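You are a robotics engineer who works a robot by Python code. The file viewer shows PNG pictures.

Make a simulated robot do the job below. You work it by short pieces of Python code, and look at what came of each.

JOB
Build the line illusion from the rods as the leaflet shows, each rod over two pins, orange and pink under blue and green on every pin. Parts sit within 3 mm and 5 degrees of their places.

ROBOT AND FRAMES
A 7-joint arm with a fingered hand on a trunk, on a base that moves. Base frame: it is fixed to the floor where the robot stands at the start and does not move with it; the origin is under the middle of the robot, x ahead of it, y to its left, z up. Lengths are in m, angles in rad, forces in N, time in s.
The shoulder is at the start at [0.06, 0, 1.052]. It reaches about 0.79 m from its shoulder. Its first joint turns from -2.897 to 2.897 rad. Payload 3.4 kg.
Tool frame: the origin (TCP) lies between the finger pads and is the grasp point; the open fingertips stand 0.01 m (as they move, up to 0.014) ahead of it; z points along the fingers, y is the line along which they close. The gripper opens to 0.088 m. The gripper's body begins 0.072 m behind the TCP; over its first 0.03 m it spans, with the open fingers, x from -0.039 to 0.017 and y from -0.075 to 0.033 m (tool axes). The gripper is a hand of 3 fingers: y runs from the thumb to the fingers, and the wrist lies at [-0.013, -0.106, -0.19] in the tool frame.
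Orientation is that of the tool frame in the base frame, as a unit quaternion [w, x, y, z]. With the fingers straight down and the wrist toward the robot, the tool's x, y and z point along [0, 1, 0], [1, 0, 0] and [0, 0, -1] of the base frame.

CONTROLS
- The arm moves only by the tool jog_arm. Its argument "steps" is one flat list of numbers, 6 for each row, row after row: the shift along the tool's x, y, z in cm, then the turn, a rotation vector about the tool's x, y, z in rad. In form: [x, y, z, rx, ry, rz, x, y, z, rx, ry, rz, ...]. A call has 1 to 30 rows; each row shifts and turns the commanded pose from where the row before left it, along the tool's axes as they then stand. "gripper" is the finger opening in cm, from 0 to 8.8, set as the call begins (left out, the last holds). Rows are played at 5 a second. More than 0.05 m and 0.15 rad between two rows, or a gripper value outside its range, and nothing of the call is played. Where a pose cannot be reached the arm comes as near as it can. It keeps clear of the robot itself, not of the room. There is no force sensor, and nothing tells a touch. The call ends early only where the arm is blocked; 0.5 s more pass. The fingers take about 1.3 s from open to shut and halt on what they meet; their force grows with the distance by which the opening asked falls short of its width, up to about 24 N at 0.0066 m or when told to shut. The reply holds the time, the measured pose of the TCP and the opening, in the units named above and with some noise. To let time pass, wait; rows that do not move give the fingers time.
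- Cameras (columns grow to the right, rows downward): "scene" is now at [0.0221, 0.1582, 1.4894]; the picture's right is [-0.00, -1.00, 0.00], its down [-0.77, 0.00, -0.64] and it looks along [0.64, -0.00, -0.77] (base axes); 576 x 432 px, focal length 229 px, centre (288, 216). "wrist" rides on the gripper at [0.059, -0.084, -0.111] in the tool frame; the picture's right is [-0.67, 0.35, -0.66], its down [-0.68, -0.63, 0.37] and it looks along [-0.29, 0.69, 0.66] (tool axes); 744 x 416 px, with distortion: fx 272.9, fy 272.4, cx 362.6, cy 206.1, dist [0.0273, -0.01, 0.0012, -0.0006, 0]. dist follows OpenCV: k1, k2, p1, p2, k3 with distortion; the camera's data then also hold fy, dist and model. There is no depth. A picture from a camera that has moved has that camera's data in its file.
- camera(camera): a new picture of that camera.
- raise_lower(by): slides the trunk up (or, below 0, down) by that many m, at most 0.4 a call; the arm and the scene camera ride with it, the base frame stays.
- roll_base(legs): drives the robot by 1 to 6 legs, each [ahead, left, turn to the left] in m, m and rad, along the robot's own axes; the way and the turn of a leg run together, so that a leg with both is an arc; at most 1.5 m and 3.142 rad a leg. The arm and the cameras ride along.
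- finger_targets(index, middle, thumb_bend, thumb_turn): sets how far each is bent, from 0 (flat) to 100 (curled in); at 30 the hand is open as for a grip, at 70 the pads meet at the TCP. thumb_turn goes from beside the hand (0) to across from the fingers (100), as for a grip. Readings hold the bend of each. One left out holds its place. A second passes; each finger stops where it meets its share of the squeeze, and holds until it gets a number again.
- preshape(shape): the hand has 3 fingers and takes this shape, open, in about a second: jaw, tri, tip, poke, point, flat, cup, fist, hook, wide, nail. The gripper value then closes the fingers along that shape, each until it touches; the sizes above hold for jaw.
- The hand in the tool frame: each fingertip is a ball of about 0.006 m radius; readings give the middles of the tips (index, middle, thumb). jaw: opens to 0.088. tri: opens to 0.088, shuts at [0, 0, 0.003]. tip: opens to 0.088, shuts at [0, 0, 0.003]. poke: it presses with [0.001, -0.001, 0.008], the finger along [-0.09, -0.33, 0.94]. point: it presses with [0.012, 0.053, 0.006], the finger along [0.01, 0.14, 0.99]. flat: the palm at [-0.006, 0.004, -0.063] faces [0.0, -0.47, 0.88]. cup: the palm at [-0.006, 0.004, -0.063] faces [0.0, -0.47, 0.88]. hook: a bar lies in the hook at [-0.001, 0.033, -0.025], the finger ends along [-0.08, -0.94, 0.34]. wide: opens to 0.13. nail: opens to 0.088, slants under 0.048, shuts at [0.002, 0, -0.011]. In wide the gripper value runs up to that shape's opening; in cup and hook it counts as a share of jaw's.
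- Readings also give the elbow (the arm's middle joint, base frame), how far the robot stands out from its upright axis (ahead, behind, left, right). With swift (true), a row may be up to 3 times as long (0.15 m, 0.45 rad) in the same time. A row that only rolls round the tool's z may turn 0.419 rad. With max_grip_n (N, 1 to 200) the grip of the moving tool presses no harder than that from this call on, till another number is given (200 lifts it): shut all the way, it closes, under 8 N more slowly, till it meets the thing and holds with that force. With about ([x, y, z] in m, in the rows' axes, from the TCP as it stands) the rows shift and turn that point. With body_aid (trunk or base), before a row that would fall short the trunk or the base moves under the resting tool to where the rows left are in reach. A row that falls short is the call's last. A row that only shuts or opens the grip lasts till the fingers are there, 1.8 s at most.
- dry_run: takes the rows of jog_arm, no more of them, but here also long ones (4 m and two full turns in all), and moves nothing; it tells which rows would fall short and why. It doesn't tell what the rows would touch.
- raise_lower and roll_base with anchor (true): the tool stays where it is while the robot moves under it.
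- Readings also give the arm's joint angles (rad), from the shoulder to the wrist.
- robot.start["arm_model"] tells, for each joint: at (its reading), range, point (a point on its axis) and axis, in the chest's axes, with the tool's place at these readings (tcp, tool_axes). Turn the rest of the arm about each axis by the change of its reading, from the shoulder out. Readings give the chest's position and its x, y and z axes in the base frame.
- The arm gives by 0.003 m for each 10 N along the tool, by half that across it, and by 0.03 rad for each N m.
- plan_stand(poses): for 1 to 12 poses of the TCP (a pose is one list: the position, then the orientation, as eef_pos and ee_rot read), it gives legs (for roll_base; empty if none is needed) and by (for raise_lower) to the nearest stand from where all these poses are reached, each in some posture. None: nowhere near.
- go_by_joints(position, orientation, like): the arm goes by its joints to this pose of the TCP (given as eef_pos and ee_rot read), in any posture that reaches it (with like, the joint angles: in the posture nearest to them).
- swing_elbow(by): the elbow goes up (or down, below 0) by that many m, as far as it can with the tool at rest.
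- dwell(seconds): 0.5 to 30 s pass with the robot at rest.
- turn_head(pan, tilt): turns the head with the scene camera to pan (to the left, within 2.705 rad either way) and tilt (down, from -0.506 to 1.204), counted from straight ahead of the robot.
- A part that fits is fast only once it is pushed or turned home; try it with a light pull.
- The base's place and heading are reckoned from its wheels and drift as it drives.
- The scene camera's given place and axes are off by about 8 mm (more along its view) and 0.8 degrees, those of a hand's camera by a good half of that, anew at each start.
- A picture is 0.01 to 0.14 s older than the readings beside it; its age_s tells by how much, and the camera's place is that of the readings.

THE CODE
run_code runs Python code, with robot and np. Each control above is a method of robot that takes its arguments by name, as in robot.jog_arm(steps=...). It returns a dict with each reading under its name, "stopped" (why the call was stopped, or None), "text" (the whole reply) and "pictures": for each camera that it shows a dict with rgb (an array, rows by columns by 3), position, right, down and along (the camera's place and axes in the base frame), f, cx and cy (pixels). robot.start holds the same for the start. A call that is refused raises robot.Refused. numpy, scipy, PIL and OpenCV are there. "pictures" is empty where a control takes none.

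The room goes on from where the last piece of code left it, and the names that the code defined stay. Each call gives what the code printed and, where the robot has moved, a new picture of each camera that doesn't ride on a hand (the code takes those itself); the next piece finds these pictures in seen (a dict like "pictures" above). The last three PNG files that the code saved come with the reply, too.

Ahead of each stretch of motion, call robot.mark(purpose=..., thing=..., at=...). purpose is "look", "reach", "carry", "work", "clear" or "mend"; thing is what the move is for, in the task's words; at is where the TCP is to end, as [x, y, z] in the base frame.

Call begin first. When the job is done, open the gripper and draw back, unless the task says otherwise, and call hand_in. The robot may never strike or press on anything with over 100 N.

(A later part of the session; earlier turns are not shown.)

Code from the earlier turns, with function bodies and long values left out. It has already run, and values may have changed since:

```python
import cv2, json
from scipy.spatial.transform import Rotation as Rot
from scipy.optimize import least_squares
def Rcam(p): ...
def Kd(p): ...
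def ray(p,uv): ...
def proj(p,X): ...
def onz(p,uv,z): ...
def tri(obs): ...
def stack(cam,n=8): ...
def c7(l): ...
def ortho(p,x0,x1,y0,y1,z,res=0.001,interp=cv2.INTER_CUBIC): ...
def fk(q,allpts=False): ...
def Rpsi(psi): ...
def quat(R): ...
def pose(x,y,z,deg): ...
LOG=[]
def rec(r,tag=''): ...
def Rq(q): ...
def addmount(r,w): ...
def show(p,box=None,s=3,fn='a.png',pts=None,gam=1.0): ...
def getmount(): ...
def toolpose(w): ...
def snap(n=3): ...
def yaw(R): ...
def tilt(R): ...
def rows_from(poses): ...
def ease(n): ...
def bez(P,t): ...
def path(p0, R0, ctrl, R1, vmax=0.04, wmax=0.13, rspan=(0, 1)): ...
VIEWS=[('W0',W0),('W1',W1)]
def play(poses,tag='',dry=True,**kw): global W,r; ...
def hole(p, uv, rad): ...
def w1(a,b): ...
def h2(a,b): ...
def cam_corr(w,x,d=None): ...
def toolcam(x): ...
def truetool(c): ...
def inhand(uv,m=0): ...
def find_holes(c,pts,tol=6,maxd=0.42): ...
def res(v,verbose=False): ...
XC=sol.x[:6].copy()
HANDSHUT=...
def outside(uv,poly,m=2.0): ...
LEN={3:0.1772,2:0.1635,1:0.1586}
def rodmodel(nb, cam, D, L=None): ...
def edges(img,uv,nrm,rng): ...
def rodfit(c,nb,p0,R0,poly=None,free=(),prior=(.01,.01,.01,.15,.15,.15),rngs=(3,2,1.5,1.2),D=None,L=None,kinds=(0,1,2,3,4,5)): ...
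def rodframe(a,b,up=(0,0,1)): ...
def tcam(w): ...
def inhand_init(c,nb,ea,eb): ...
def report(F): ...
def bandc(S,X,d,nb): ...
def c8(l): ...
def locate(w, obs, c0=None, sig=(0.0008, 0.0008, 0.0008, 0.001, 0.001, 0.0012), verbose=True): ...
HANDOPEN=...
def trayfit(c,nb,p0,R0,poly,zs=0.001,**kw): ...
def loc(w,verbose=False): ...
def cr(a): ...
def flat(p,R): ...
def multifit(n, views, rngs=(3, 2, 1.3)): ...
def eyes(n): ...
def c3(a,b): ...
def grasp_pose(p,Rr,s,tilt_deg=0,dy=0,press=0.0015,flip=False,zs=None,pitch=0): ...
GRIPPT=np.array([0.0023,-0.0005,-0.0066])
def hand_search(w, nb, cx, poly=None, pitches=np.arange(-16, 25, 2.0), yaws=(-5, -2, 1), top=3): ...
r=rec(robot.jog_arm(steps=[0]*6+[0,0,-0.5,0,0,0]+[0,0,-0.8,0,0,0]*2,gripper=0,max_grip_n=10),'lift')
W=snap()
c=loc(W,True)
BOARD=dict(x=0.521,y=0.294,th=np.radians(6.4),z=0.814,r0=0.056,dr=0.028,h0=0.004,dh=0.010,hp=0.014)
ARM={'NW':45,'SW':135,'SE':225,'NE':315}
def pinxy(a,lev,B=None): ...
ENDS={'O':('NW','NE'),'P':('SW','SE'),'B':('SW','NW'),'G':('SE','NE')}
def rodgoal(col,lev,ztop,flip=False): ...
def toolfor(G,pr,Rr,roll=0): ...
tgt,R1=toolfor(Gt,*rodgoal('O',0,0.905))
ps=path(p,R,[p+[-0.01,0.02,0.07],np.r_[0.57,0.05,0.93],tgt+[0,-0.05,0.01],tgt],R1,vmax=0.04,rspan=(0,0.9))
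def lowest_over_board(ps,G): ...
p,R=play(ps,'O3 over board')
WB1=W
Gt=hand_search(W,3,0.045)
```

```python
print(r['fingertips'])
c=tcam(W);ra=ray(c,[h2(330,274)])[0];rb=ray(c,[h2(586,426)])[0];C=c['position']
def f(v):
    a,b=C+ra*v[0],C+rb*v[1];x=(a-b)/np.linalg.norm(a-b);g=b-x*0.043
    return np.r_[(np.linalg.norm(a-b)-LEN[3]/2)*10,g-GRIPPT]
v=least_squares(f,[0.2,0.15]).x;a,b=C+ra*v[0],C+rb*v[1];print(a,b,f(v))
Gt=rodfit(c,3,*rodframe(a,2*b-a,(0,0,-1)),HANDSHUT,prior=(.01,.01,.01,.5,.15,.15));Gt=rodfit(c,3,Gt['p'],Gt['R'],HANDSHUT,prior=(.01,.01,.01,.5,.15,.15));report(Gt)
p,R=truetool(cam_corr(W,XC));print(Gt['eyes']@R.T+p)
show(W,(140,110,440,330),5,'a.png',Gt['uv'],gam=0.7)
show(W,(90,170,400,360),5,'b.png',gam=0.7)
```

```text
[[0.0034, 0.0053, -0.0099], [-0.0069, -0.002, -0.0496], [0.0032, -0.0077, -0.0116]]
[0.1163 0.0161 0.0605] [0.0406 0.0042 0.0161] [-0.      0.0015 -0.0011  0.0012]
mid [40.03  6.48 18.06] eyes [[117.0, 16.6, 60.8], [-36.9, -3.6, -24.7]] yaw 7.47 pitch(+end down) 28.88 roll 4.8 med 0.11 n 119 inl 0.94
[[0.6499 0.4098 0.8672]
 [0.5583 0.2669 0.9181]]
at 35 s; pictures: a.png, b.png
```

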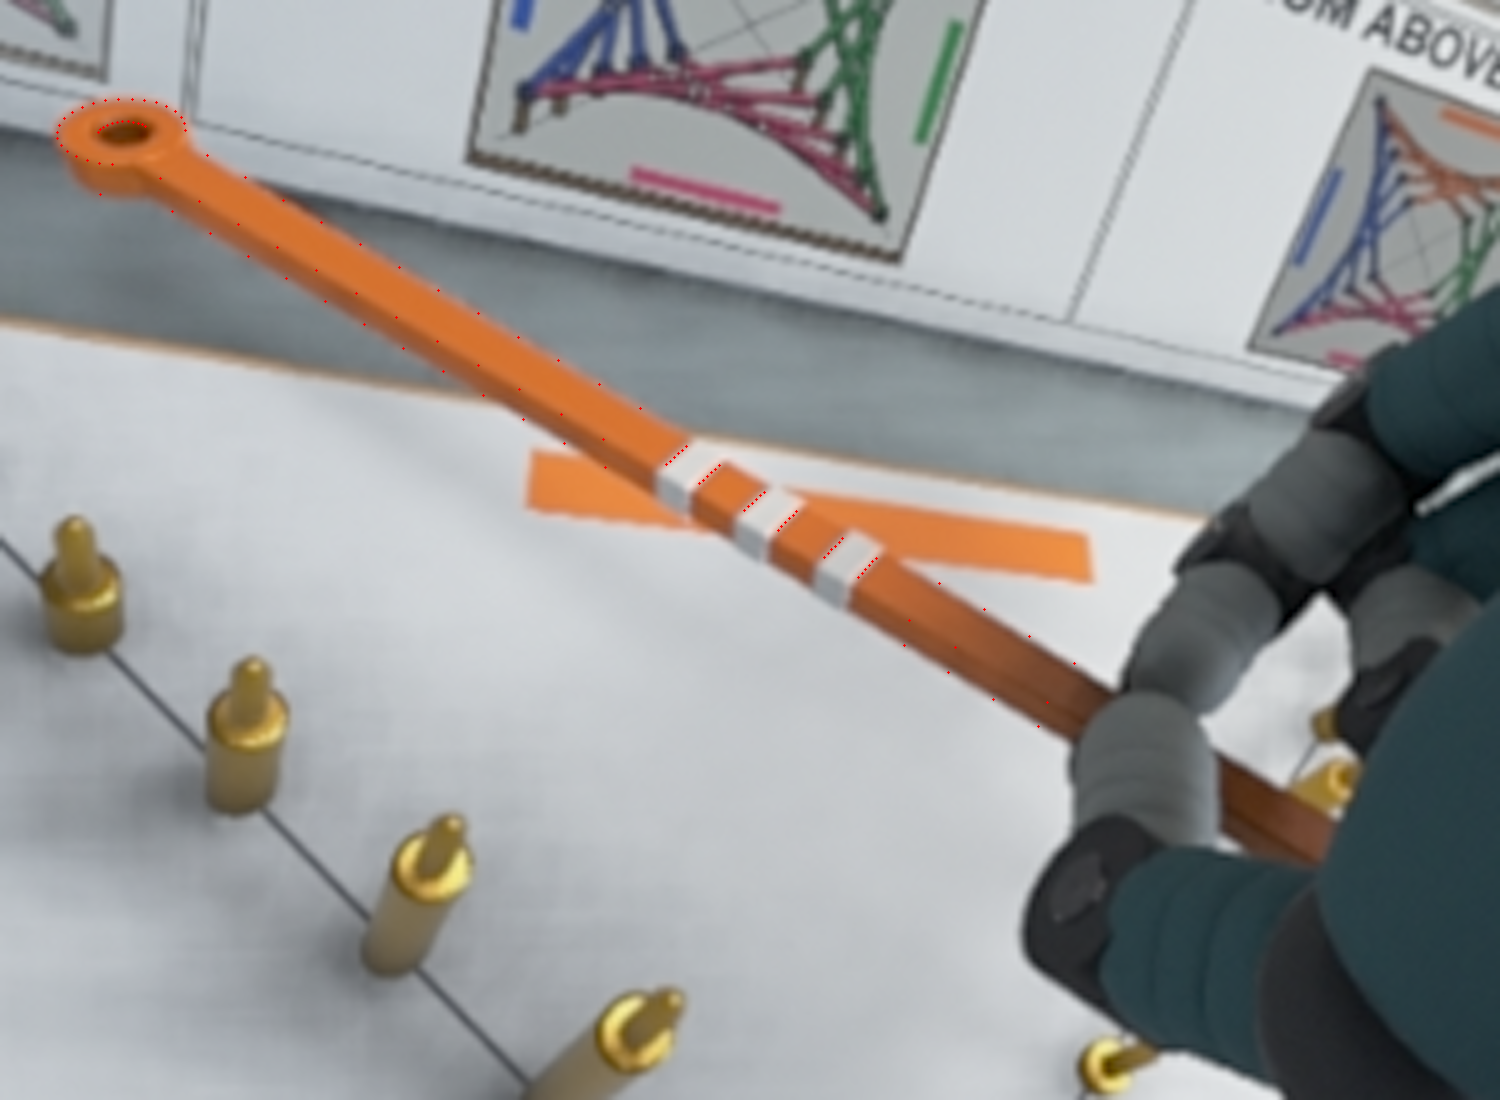

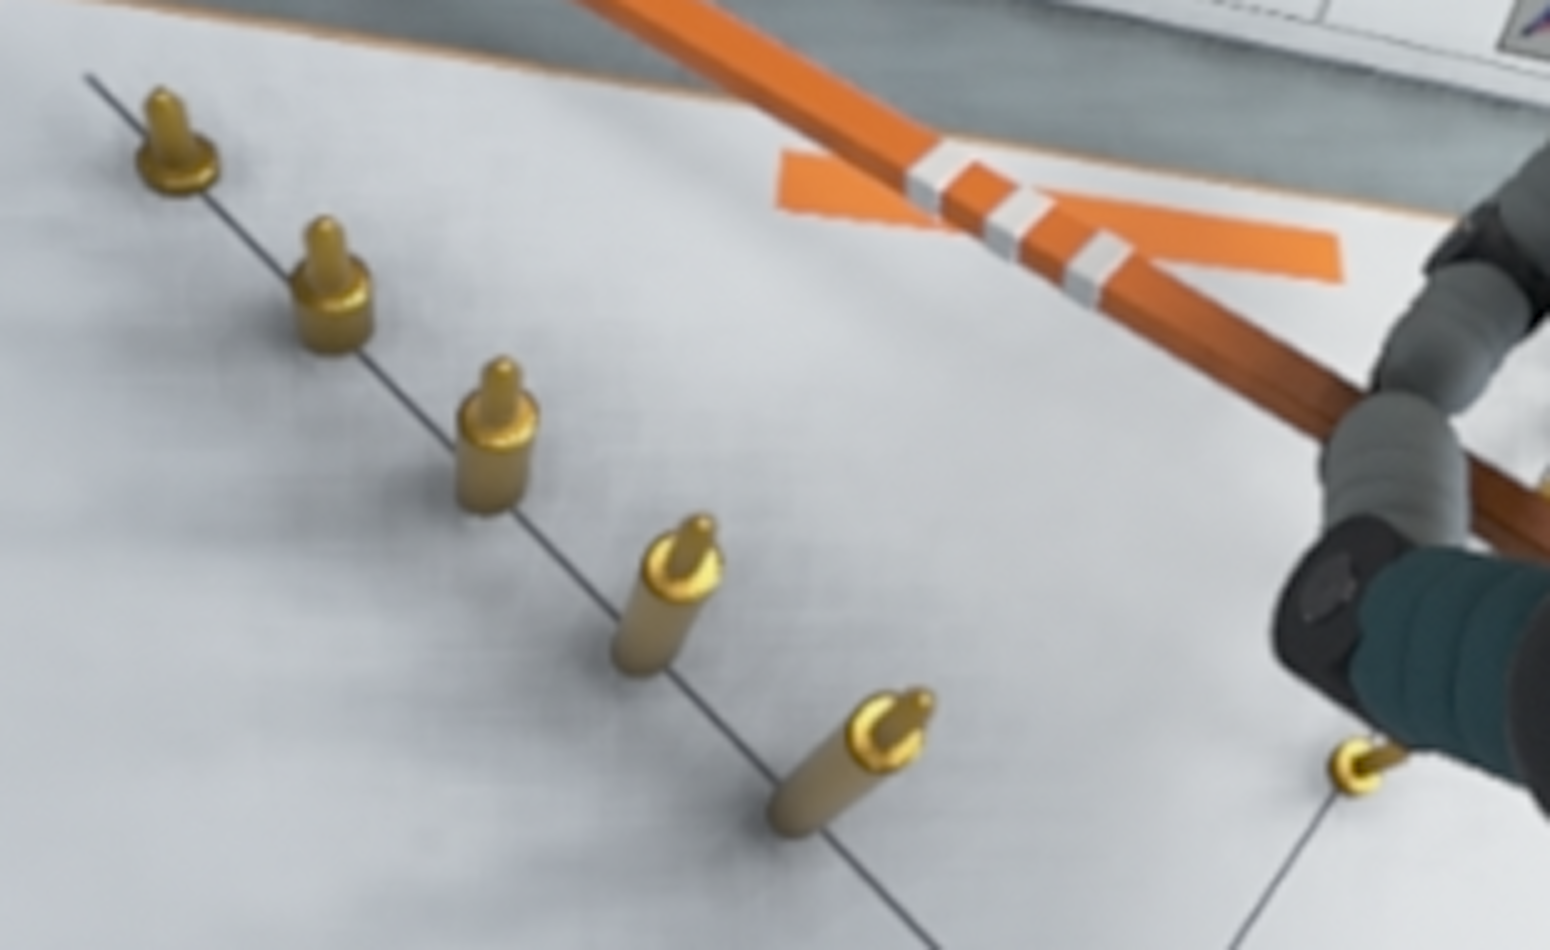

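```python
print([ (t,l['clock']) for t,l in LOG[-4:]])
x=robot.camera(camera='wrist');print(x['text'])
w=snap();G2=rodfit(tcam(w),3,Gt['p'],Gt['R'],HANDSHUT);report(G2)
def b5(a,b): return (90+a/5-.5,170+b/5-.5)
c=cam_corr(WB1,XC)
tips=[b5(161,94),b5(324,221),b5(504,363),b5(703,522),b5(923,697)]
sh=[b5(177,157),b5(331,283),b5(498,416),b5(683,566),b5(887,731)]
base=[None,b5(335,325),b5(488,483),b5(641,648),b5(796,810)]
keys=['x','y','th','z','h0','dh','hp']
def f(v):
    B=dict(BOARD);B.update(zip(keys,v));e=[]
    for k in range(5):
        xy=pinxy('NW',k,B);zs=B['z']+B['h0']+k*B['dh']
        e+=[proj(c,np.r_[xy,zs+B['hp']])[0]-tips[k],proj(c,np.r_[xy,zs])[0]-sh[k]]
        if base[k]: e.append((proj(c,np.r_[xy,B['z']])[0]-base[k])*0.5)
    e.append(proj(c,np.r_[pinxy('NE',0,B),B['z']+B['h0']])[0]-b5(1358,766))
    e.append(proj(c,[B['x'],B['y'],B['z']])[0]-h2(624.5,792.5))
    return np.concatenate(e)
s=least_squares(f,[BOARD[k] for k in keys]);print(dict(zip(keys,s.x.round(5))),np.degrees(s.x[2]),s.fun.round(1))
BOARD.update(zip(keys,s.x))
Rb=Rot.from_rotvec([0,0,BOARD['th']]).as_matrix();Ob=np.array([BOARD['x'],BOARD['y'],BOARD['z']])
print((onz(c,[h2(180,335),h2(215,370),h2(494,400),h2(491,424),h2(716,434),h2(718,453),h2(72,644),h2(137,641),h2(931,831),h2(950,831)],BOARD['z'])-Ob)@Rb)
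show(WB1,(105,175,185,255),14,'a.png',gam=0.6)
```

```text
[('shut', 27.2), ('lift', 28.6), ('lift', 29.9), ('O3 over board', 34.7)]
taken
mid [40.05  6.42 17.96] eyes [[116.9, 16.5, 60.8], [-36.8, -3.7, -24.9]] yaw 7.48 pitch(+end down) 28.92 roll 4.8 med 0.11 n 119 inl 0.93
{'x': np.float64(0.52281), 'y': np.float64(0.29473), 'th': np.float64(0.1021), 'z': np.float64(0.81785), 'h0': np.float64(0.00263), 'dh': np.float64(0.01068), 'hp': np.float64(0.01509)} 5.849744852180137 [-0.1 -0.1  0.2  0.3 -0.2  0.1 -0.1 -0.4  0.1  0.2 -0.2  0.   0.  -0.   0.3  0.3 -0.2 -0.2 -0.2 -0.2  0.5 -0.3  0.3  0.4 -0.1  0.1  0.5 -0.5  0.   0.1 -0.2
 -0.1]
[[ 0.1414  0.1417  0.    ]
 [ 0.1305  0.1306  0.    ]
 [ 0.135   0.0496  0.    ]
 [ 0.1241  0.0498  0.    ]
 [ 0.1349 -0.0503  0.    ]
 [ 0.1246 -0.05    0.    ]
 [ 0.0499  0.1356  0.    ]
 [ 0.0501  0.1244  0.    ]
 [-0.0305 -0.125   0.    ]
 [-0.0322 -0.1352  0.    ]]
at 35 s; pictures: a.png
```

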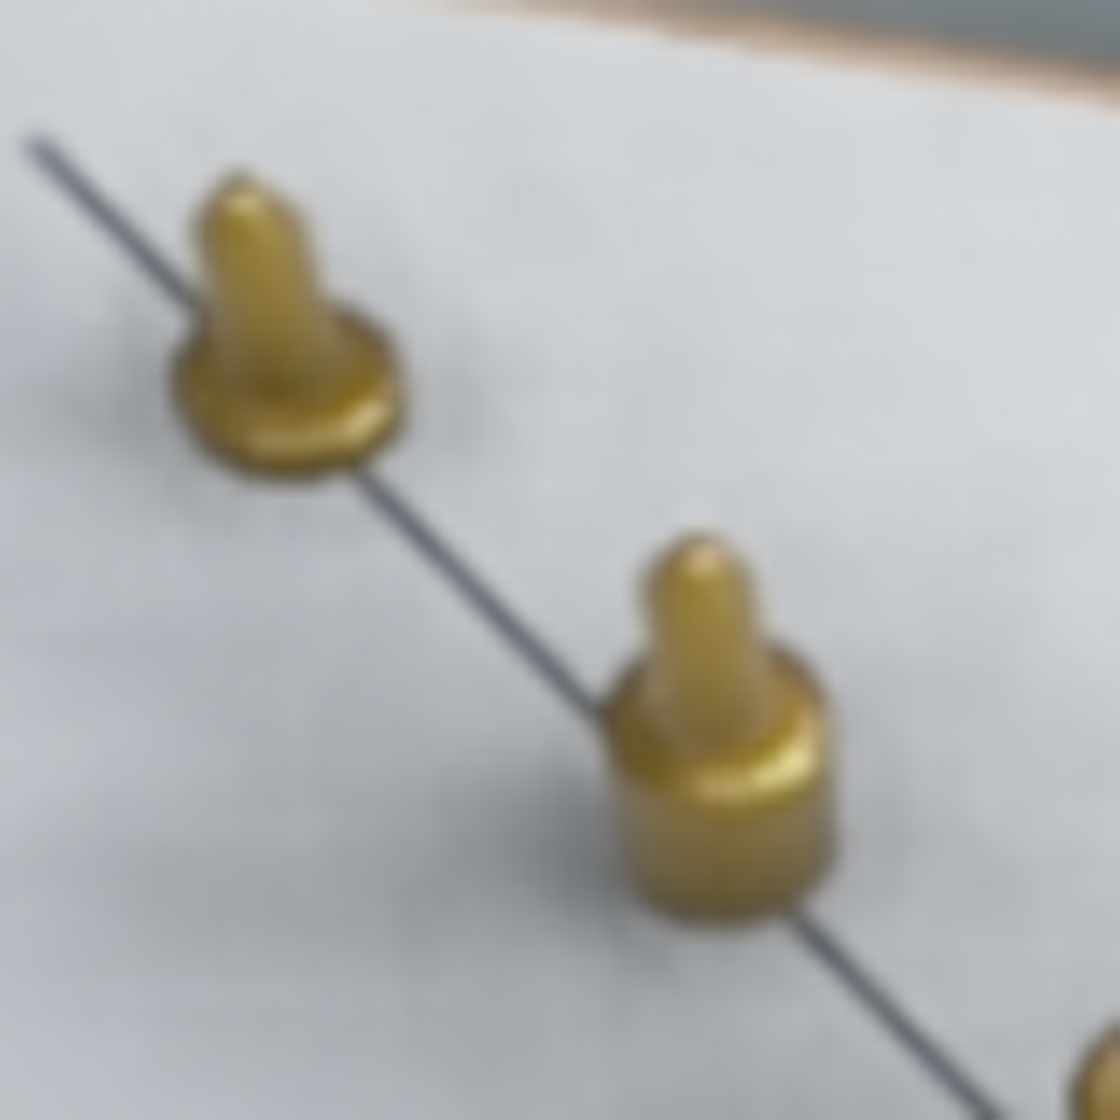

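```python
def bw(v,u,z): return np.r_[Ob[:2]+Rb[:2,:2]@np.array([u,-v]),z]
def tob(X):
    q=(np.array(X).reshape(-1,3)-Ob)@Rb;return np.c_[-q[:,1],q[:,0],q[:,2]]
p,R=truetool(cam_corr(W,XC))
pin_t=Gt['p']-Gt['R'][:,0]*0.043
print(tob(pin_t@R.T+p),tob(Gt['eyes']@R.T+p))
R1=Rot.from_rotvec([0,0,np.radians(13)]).as_matrix()@R
tgt=bw(0.166,-0.054,0.872)-R1@pin_t
print(tob(Gt['eyes']@R1.T+tgt))
ps=path(p,R,[(p+tgt)/2+[0,0,0.03],tgt+[0,0,0.025],tgt],R1,vmax=0.04)
robot.mark(purpose='mend',thing='long orange rod',at=list(map(float,tgt-[0,0,0.05])))
p,R=play(ps,'to edge',gripper=0,max_grip_n=5);print(r['fingertips'],r['clock'])
show(W,None,2,'a.png',Gt['uv'])
```

```text
[[-0.0029  0.0597  0.0872]] [[-0.1015  0.1382  0.0494]
 [ 0.0313  0.0325  0.1003]]
[[ 0.0522  0.0003  0.0164]
 [ 0.2054 -0.0728  0.0672]]
to edge 7 rows stopped None p [0.4851 0.1211 0.8682] err mm [ 1.17 -1.38 -0.57] rot err deg [-0.2  -0.01 -0.11] gap 0.0007 q [-1.52, 0.257, -1.237, 2.543, 0.168, -0.096, 0.62]
[[0.0027, 0.0058, -0.0106], [-0.0062, -0.0023, -0.0481], [0.0021, -0.0079, -0.0109]] 37.3
at 37 s; pictures: scene, a.png
```

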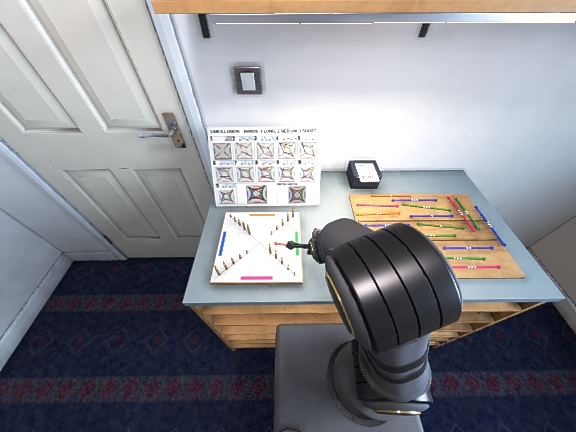

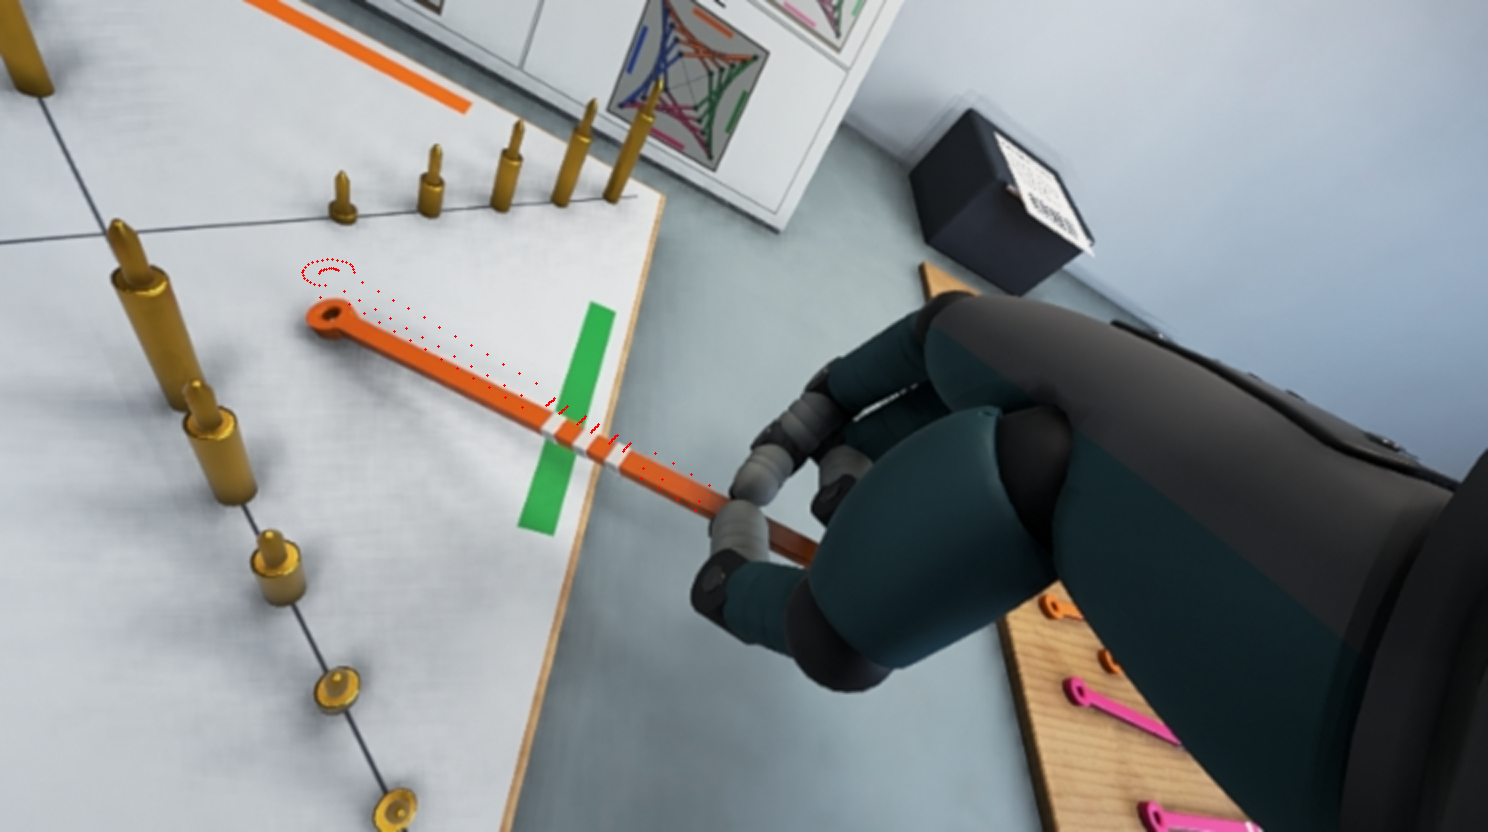

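```python
WB2=W
def fit_from_px(w,nb,pe,pb,s,poly=None,rolls=(-25,0,25),sign=1):
    # pe: eye pixel, pb: centre pixel; s: distance from the centre to the pinch
    c=tcam(w);ra=ray(c,[pe])[0];rb=ray(c,[pb])[0];C=c['position']
    def f(v):
        a,b=C+ra*v[0],C+rb*v[1];x=(a-b)/np.linalg.norm(a-b);g=b-x*s
        return np.r_[(np.linalg.norm(a-b)-LEN[nb]/2)*10,g-GRIPPT]
    v=least_squares(f,[0.2,0.15]).x;a,b=C+ra*v[0],C+rb*v[1];best=None
    for ro in rolls:
        p0,R0=rodframe(a,2*b-a,(0,0,-1));R0=R0@Rot.from_rotvec([np.radians(ro),0,0]).as_matrix()
        F=rodfit(c,nb,p0,R0,HANDSHUT if poly is None else poly,prior=(.01,.01,.01,.5,.15,.15));F=rodfit(c,nb,F['p'],F['R'],HANDSHUT if poly is None else poly,prior=(.01,.01,.01,.5,.15,.15))
        if best is None or F['inl']*F['n']>best['inl']*best['n']: best=F
    return best
Gt=fit_from_px(W,3,h2(331,314),h2(584,440),0.043);report(Gt)
c=cam_corr(W,XC);p,R=truetool(c);print(tob(Gt['eyes']@R.T+p),tob(R@Gt['p']+p),tob(R@GRIPPT+p))
print('edge',tob(onz(c,[h2(663,198),h2(595,480),h2(506,825)],BOARD['z'])))
tp=np.array([np.r_[pinxy(a,k),BOARD['z']+BOARD['h0']+k*BOARD['dh']+h] for a in ARM for k in range(5) for h in(0,0.016)])
show(W,(0,0,420,416),3.5,'a.png',np.r_[Gt['uv'],proj(c,tp)],gam=0.8)
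```

```text
mid [37.61  5.01 21.76] eyes [[110.8, 12.4, 71.2], [-35.5, -2.4, -27.7]] yaw 5.81 pitch(+end down) 33.92 roll 13.2 med 0.12 n 120 inl 0.96
[[ 0.0559 -0.0041  0.0045]
 [ 0.2067 -0.0704  0.0698]] [[ 0.1313 -0.0372  0.0371]] [[ 0.168  -0.0553  0.0573]]
edge [[ 0.1432  0.1377  0.    ]
 [ 0.1441 -0.0282  0.    ]
 [ 0.1438 -0.1194  0.    ]]
at 37 s; pictures: a.png
```

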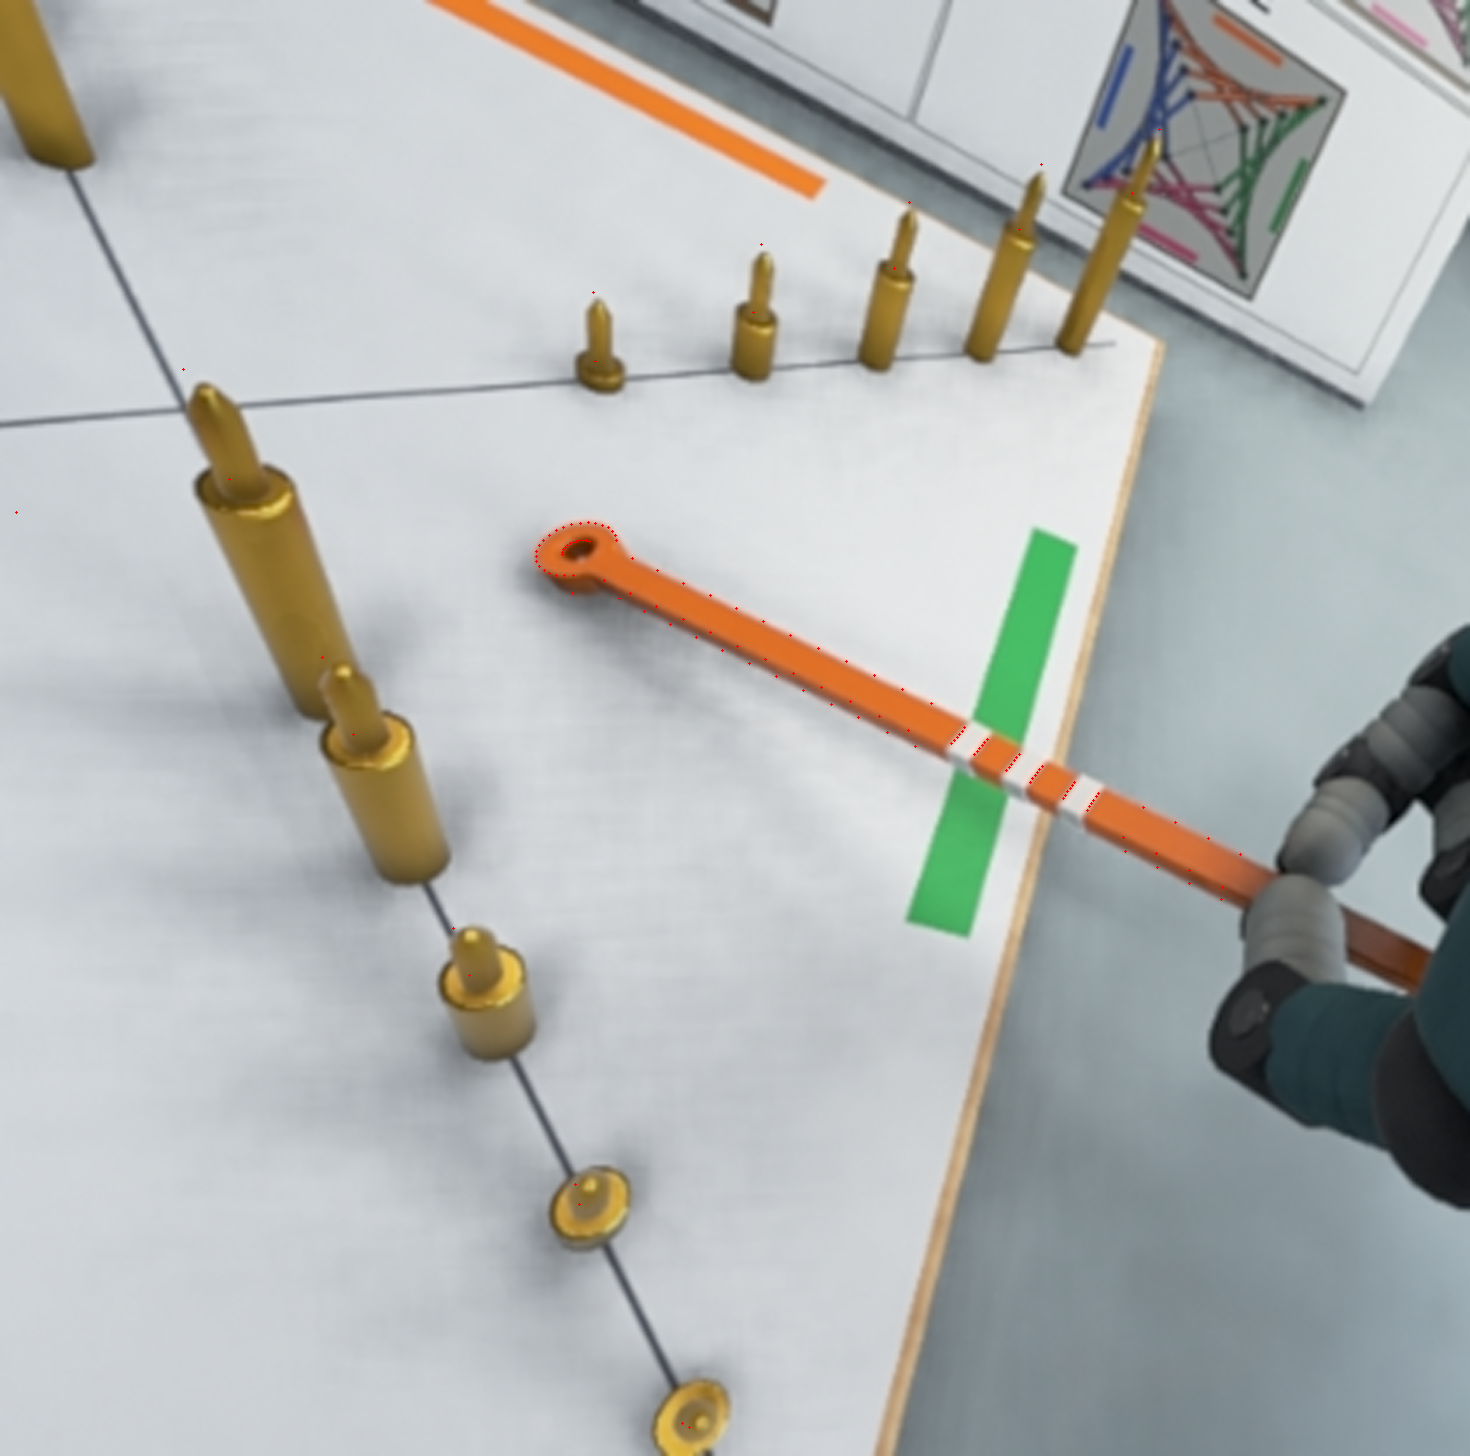

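```python
tgt=bw(0.1645,-0.054,BOARD['z']+0.0085)-R@GRIPPT
ps=path(p,R,[tgt],R,vmax=0.014)
p,R=play(ps,'lay');print(r['fingertips'],r['clock'])
c=cam_corr(W,XC);p,R=truetool(c)
show(W,None,2,'a.png')
```

```text
lay 5 rows stopped None p [0.4858 0.125  0.8196] err mm [-0.23  0.33  0.2 ] rot err deg [-0.03 -0.06  0.1 ] gap 0.0 q [-1.065, 0.426, -0.747, 2.517, 0.072, -0.286, 0.799]
[[0.003, 0.0046, -0.0105], [-0.0062, -0.0023, -0.0481], [0.0029, -0.0053, -0.013]] 38.8
at 39 s; pictures: scene, a.png
```

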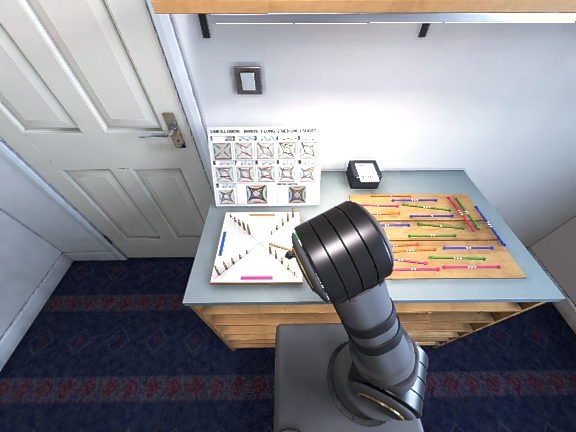

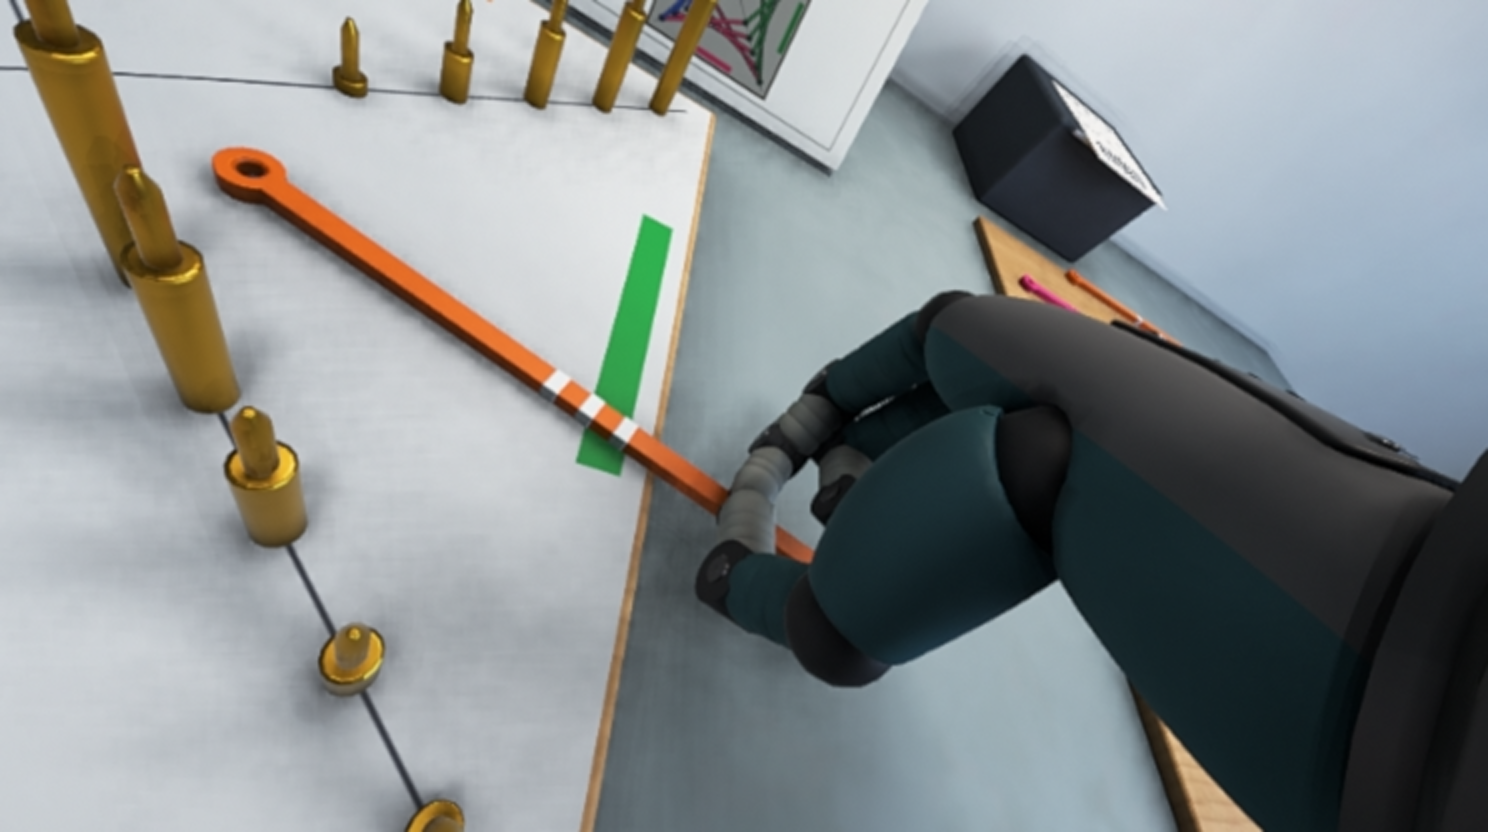

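```python
WB3=W
BD=dict(h0=0.0028,dh=0.0107,hp=0.0155,rp=0.004,rt=0.002,cone=0.0035,s0=0.125,s1=0.135,sl=0.05,edge=0.1418,r0=0.056,dr=0.028)
def pinb(a,lev,D=None):
    D=D or BD;k=(4-lev) if a in('NW','SE') else lev;an=np.radians(ARM[a]);rr=D['r0']+k*D['dr'];return np.array([rr*np.cos(an),rr*np.sin(an)])
PLACED=[]   # (colour, level)
def seat(col,lev): return BD['h0']+lev*BD['dh']+(0.0047 if col in'OP' else 0.0094+0.0003)
def boardmodel(cam,D):
    # board frame: x toward orange, y toward blue, z=0 on its face
    P=[];T=[];K=[]
    def add(p,t,k): P.append(p);T.append(t);K.append(k)
    for sx in(-1,1):
        for t in np.linspace(-0.128,0.128,44): add((t,sx*t,0),(.7071,sx*.7071,0),0)
    for q in range(4):
        M=Rot.from_rotvec([0,0,q*np.pi/2]).as_matrix()
        for y in np.linspace(-0.046,0.046,12):
            for x in(D['s0'],D['s1']): add(M@(x,y,0),M@(0,1,0),1)
        for x in np.linspace(0.127,0.133,4):
            for y in(-D['sl'],D['sl']): add(M@(x,y,0),M@(1,0,0),1)
    for a in ARM:
        for lev in range(5):
            xy=pinb(a,lev,D);d=cam[:2]-xy;dist=np.linalg.norm(d)
            if np.linalg.norm(CAMREF[:2]-pinb(a,lev))<0.035: continue
            d=d/dist;n=np.array([-d[1],d[0]]);zs=D['h0']+lev*D['dh']
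            for s in(-1,1):
                for z in np.linspace(0.002,zs-0.002,1+2*lev) if lev else []:
                    add(np.r_[xy+s*n*D['rp'],z],(0,0,1),2)
                for z in(0.008,0.0095,0.011): add(np.r_[xy+s*n*D['rt'],zs+z],(0,0,1),3)
            for an in(-0.5,0,0.5):
                m=d*np.cos(an)+n*np.sin(an);add(np.r_[xy+m*D['rp'],0],(-m[1],m[0],0),4)
            if np.linalg.norm(CAMREF[:2]-pinb(a,lev))>0.8*(CAMREF[2]-zs): add(np.r_[xy,zs+D['hp']],np.r_[n,0],5)
    return np.array(P,float),np.array(T,float),np.array(K)
def capsule_occl(cam,X,segs):
    # is the sight line to X blocked by one of the capsules (a,b,r)?
    hid=np.zeros(len(X),bool);d1=X-cam;L=np.linalg.norm(d1,axis=1);d1=d1/L[:,None]
    for a,b,rad,own in segs:
        d2=b-a;l2=np.linalg.norm(d2);d2=d2/l2;w=cam-a;bb=d1@d2;dd=d1@w;ee=d2@w
        t=np.clip((ee-bb*dd)/np.maximum(1-bb*bb,1e-6),0,l2);q=a+t[:,None]*d2
        s=np.clip(((q-cam)*d1).sum(1),0,L);dist=np.linalg.norm(cam+s[:,None]*d1-q,axis=1)
        h=dist<rad
        if own: h&=np.linalg.norm(X[:,:2]-a[:2],axis=1)>0.0042
        hid|=h
    return hid
def ridge(img,uv,nrm,rng):
    g=np.arange(-rng-2,rng+2.01,0.25)
    U=(uv[:,0,None]+nrm[:,0,None]*g).astype(np.float32);V=(uv[:,1,None]+nrm[:,1,None]*g).astype(np.float32)
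    c=cv2.remap(img.mean(2),U,V,cv2.INTER_CUBIC);G=np.minimum(c[:,16:],c[:,:-16])-c[:,8:-8];G2=(c[:,16:]+c[:,:-16])/2-c[:,8:-8];gg=g[8:-8]
    i=np.clip(G2.argmax(1),1,len(gg)-2);k=np.arange(len(uv));a,b,cc=G2[k,i-1],G2[k,i],G2[k,i+1]
    return gg[i]+0.25*np.clip(0.5*(a-cc)/np.minimum(a-2*b+cc,-1e-6),-1,1),G[k,i]
def board_obs(c,Ob,Rb,rng,poly,extra=(),D=None):
    global CAMREF
    D=D or BD;cam=Rb.T@(c['position']-Ob);CAMREF=cam
    P,T,K=boardmodel(cam,D);X=P@Rb.T+Ob
    front=((X-c['position'])@c['along'])>0.45*np.linalg.norm(X-c['position'],axis=1)
    uv=proj(c,X);t=proj(c,X+T@Rb.T*1e-4)-uv;t/=np.maximum(np.linalg.norm(t,axis=1),1e-9)[:,None];n=np.c_[-t[:,1],t[:,0]]
    H,Wd=c['rgb'].shape[:2];ok=front&(uv[:,0]>5)&(uv[:,0]<Wd-6)&(uv[:,1]>5)&(uv[:,1]<H-6);uv[~ok]=10
    if poly is not None: ok&=outside(uv,poly,3)
    segs=[]
    for a in ARM:
        for lev in range(5):
            xy=pinb(a,lev);zs=D['h0']+lev*D['dh'];segs+=[(np.r_[xy,0],np.r_[xy,zs],0.0055,True),(np.r_[xy,zs],np.r_[xy,zs+D['hp']],0.003,True)]
    ok&=~((K==0)&(np.min([np.linalg.norm(P[:,:2]-s[0][:2],axis=1) for s in segs],0)<0.006))
    for col,lev in PLACED:
        a,b=[np.r_[pinb(e,lev),seat(col,lev)-0.0023] for e in ENDS[col]];segs+=[(a,b,0.0048,False),(a,a+[0,0,.0005],0.007,False),(b,b+[0,0,.0005],0.007,False)]
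    for a,b in extra:
        a,b=Rb.T@(a-Ob)-[0,0,.0023],Rb.T@(b-Ob)-[0,0,.0023];segs+=[(a,b,0.0052,False),(a,a+[0,0,.0005],0.008,False),(b,b+[0,0,.0005],0.008,False)]
    ok&=~capsule_occl(cam,P,segs)
    img=c['rgb'].astype(np.float32);off,st=edges(img,uv,n,rng);o2,s2=ridge(img,uv,n,rng)
    off=np.where(K==0,o2,off);st=np.where(K==0,s2,st);ok&=st>8
    return dict(idx=np.where(ok)[0],P=P[ok],K=K[ok],tg=(uv+n*off[:,None])[ok],n=n[ok],cam=cam)
def boardloc(w,poly,extra_tool=(),d0=None,sig=(.002,.002,.0012,.0015,.0015,.003),rngs=(6,3,1.6,1.3),verbose=True):
    d=np.zeros(6) if d0 is None else np.array(d0,float);dp=d.copy()
    for rng in rngs:
        c=cam_corr(w,XC,d);p,R=truetool(c)
        O=board_obs(c,Ob,Rb,rng,poly,[(R@a+p,R@b+p) for a,b in extra_tool]);X=O['P']@Rb.T+Ob
        def f(d): return np.r_[((proj(cam_corr(w,XC,d),X)-O['tg'])*O['n']).sum(1),(d-dp)/np.array(sig)*0.5]
        s=least_squares(f,d,loss='cauchy',f_scale=0.3*max(1,rng/1.5),x_scale=0.001);d=s.x
    c=cam_corr(w,XC,d);e=s.fun[:-6];c['d']=d;c['O']=O;c['uvb']=proj(c,X);c['e']=e
    if verbose: print('  board d',(d*1000).round(1),'n',len(e),'med %.2f inl %.2f'%(np.median(abs(e)),(abs(e)<0.6).mean()))
    return c
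BV=[(WB1,[(np.array([.117,.0166,.0608]),np.array([-.0369,-.0036,-.0247]))]),(WB2,[tuple(Gt['eyes'])])]
c=cam_corr(WB3,XC);a=onz(c,[h2(252,168)],BOARD['z']+0.0047)[0];m=onz(c,[h2(591,406)],BOARD['z']+0.0047)[0];p,R=truetool(c)
BV.append((WB3,[(R.T@(a-p),R.T@(2*m-a-p))]))
CB=[boardloc(w,HANDSHUT,ex) for w,ex in BV]
# joint fit of the board's sizes
dk=['h0','dh','hp','rp','rt','s0','s1','sl','r0','dr']
for it in range(2):
    OO=[c['O'] for c in CB]
    def f(v):
        global CAMREF
        D=dict(BD);D.update(zip(dk,v[18:]));e=[]
        for i,O in enumerate(OO):
            CAMREF=O['cam'];P=boardmodel(O['cam'],D)[0][O['idx']];e.append(((proj(cam_corr(BV[i][0],XC,v[6*i:6*i+6]),P@Rb.T+Ob)-O['tg'])*O['n']).sum(1))
        return np.r_[np.concatenate(e),v[:18]/0.002*0.3,(D['r0']+2*D['dr']-0.112)*1e5,(v[18:]-np.array([BD[k] for k in dk]))*100]
    s=least_squares(f,np.r_[np.concatenate([c['d'] for c in CB]),[BD[k] for k in dk]],loss='cauchy',f_scale=0.3,x_scale=0.001)
    BD.update(zip(dk,s.x[18:]));print({k:round(float(x)*1000,2) for k,x in BD.items()})
    CB=[boardloc(w,HANDSHUT,ex) for w,ex in BV]
show(CB[1],(0,0,400,416),3.5,'a.png',CB[1]['uvb'],gam=0.8)
```

```text
board d [ 0.  -0.  -0.  -0.2 -0.6  0.5] n 160 med 0.22 inl 0.90
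  board d [-0.4  0.9  2.3 -0.5  1.7 -1.5] n 242 med 0.23 inl 0.89
  board d [-0.1  0.1  1.9 -2.6  5.3  0.4] n 163 med 0.22 inl 0.94
{'h0': 2.93, 'dh': 10.45, 'hp': 15.61, 'rp': 3.88, 'rt': 1.94, 'cone': 3.5, 's0': 124.56, 's1': 135.57, 'sl': 50.08, 'edge': 141.8, 'r0': 56.0, 'dr': 28.0}
  board d [-0.3 -0.1  0.3  0.5 -2.1  0.6] n 162 med 0.12 inl 0.94
  board d [-0.5  1.   2.2 -0.7  1.  -1.9] n 244 med 0.12 inl 0.98
  board d [-0.2  0.4  0.6 -0.3  0.4 -1.2] n 170 med 0.13 inl 0.99
{'h0': 2.91, 'dh': 10.39, 'hp': 15.6, 'rp': 3.87, 'rt': 1.93, 'cone': 3.5, 's0': 124.53, 's1': 135.59, 'sl': 50.11, 'edge': 141.8, 'r0': 56.03, 'dr': 27.99}
  board d [-0.3 -0.1  0.3  0.5 -2.3  0.5] n 161 med 0.13 inl 0.94
  board d [-0.5  1.   2.1 -0.7  0.7 -2. ] n 243 med 0.13 inl 0.98
  board d [-0.2  0.4  0.5 -0.2  0.  -1.3] n 170 med 0.12 inl 0.99
at 39 s; pictures: a.png
```

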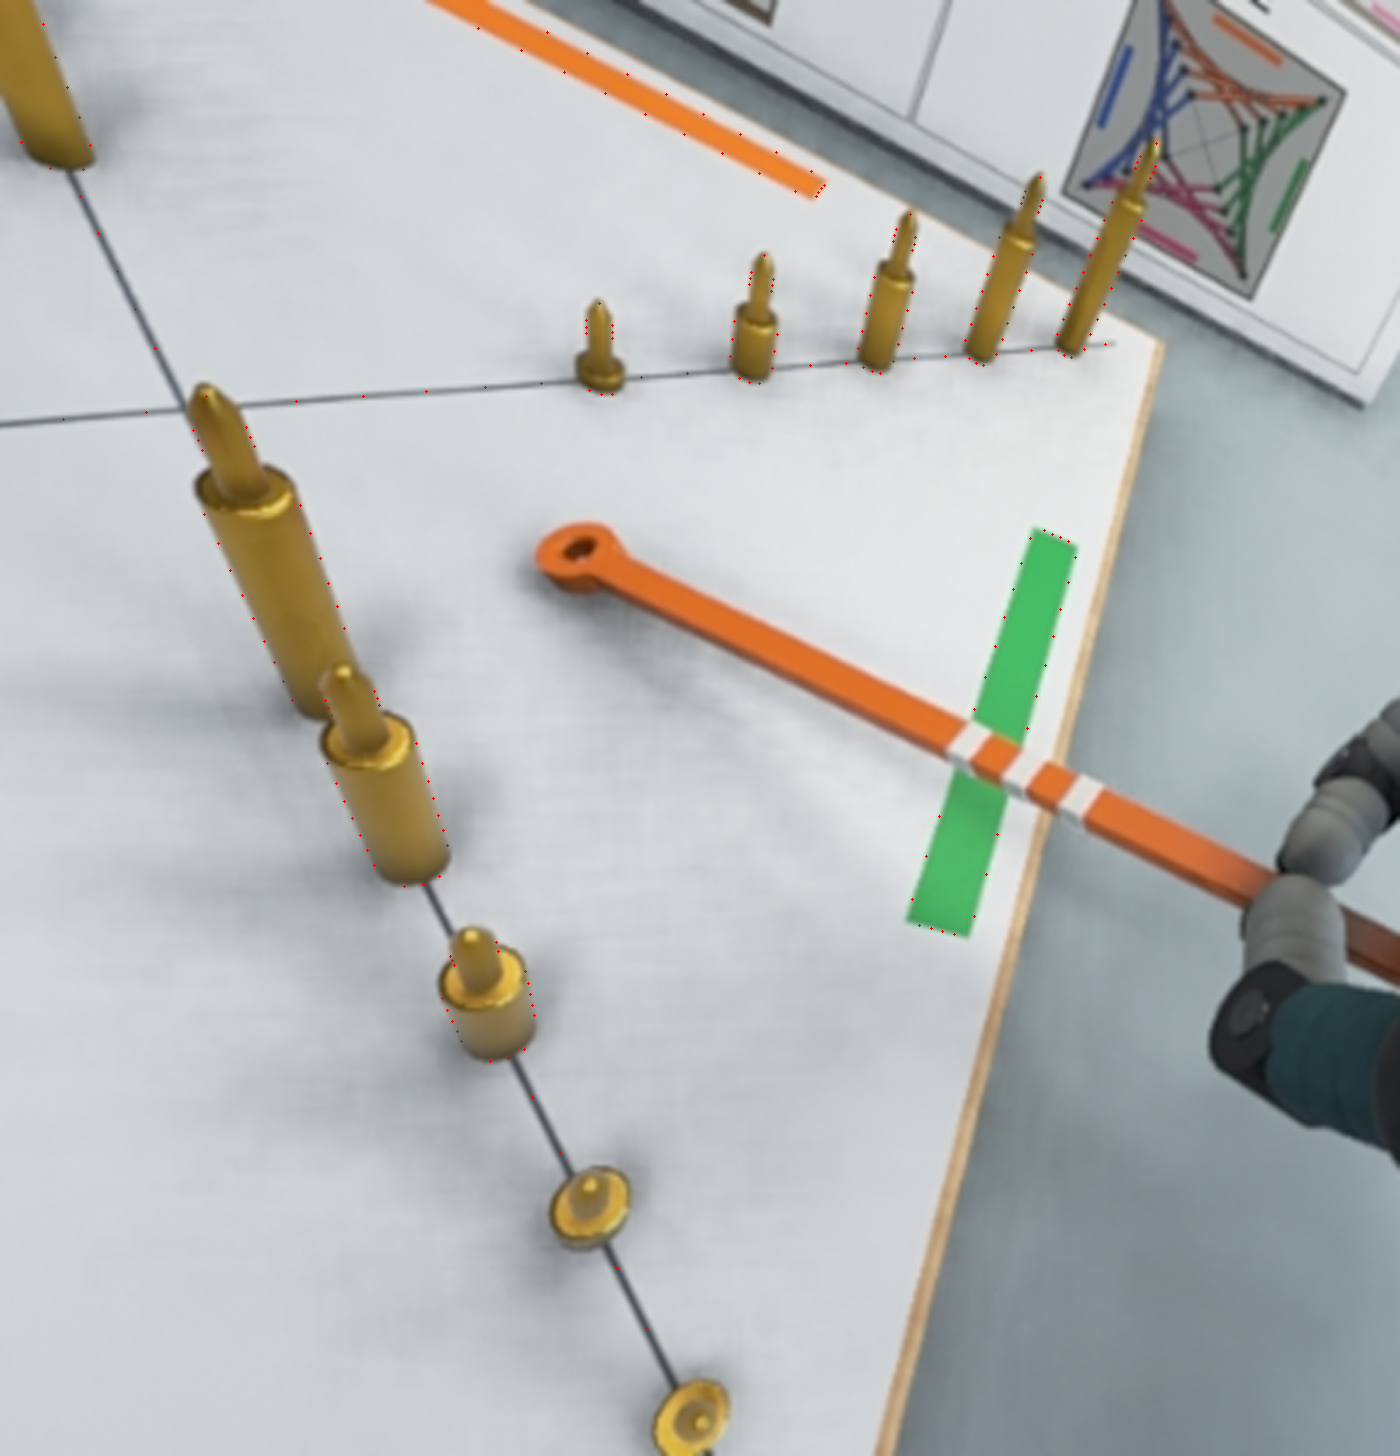

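```python
def seat(col,lev): return BD['h0']+lev*BD['dh']+(0.005 if col in'OP' else 0.010)
c=CB[2];p,R=truetool(c);zt=BOARD['z']+0.005
a=onz(c,[h2(252,168)],zt)[0];m=onz(c,[h2(591,406)],zt)[0]
G=rodfit(c,3,*rodframe(a,a+(m-a)/np.linalg.norm(m-a)*LEN[3]),HANDSHUT);report(G);print(tob(G['eyes']),tob(G['p']))
JAWPT=np.array([-0.001,0.0,-0.0005])  # where the rod's top face lies in the jaw
def jaw_pose(p,Rr,s,flip=False):
    x=Rr[:,0]*(-1 if flip else 1);y=np.cross([0,0,-1],x);y/=np.linalg.norm(y);R=np.c_[x,y,np.cross(x,y)]
    return p+s*x-R@JAWPT,R
pf,Rf=flat(G['p'],G['R']);pf[2]=zt
tgt,R1=jaw_pose(pf,Rf,-0.046);print(tob(tgt),yaw(R1))
robot.mark(purpose='reach',thing='long orange rod',at=list(map(float,tgt)))
ps=path(p,R,[p+[0,0,0.012],tgt+[0,0,0.018]],R1,vmax=0.01,wmax=0.09,rspan=(0.1,1))
play(ps,'rise',gripper=1.4)
r=rec(robot.preshape(shape='jaw'),'jaw')
W=snap();c=boardloc(W,HANDOPEN);p,R=truetool(c)
G=rodfit(c,3,G['p'],G['R'],HANDOPEN);report(G);print(tob(G['eyes']),tob(p))
show(W,None,2,'a.png',G['uv'])
```

```text
mid [499.35 167.6  822.12] eyes [[519.4, 253.9, 822.5], [479.3, 81.3, 821.8]] yaw 76.94 pitch(+end down) 0.24 roll -1.0 med 0.15 n 121 inl 0.97
[[ 0.0403 -0.0076  0.0046]
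 [ 0.2079 -0.065   0.0039]] [[ 0.1241 -0.0363  0.0043]]
[[ 0.1666 -0.0509  0.0045]] -13.061939230767548
rise 4 rows stopped None p [0.4887 0.1227 0.8378] err mm [-0.47 -1.07 -2.57] rot err deg [ 0.2   0.24 -0.07] gap 0.0141 q [-1.499, 0.562, -1.103, 2.431, 0.248, 0.005, 0.674]
  board d [ 0.1  1.6  1.4 -1.3  0.6 -1.3] n 149 med 0.11 inl 0.97
mid [499.16 167.57 822.35] eyes [[519.2, 253.9, 822.6], [479.1, 81.3, 822.1]] yaw 76.91 pitch(+end down) 0.13 roll -1.9 med 0.13 n 138 inl 0.98
[[ 0.0403 -0.0077  0.0047]
 [ 0.2079 -0.0653  0.0043]] [[ 0.1665 -0.0517  0.0212]]
at 41 s; pictures: scene, a.png
```

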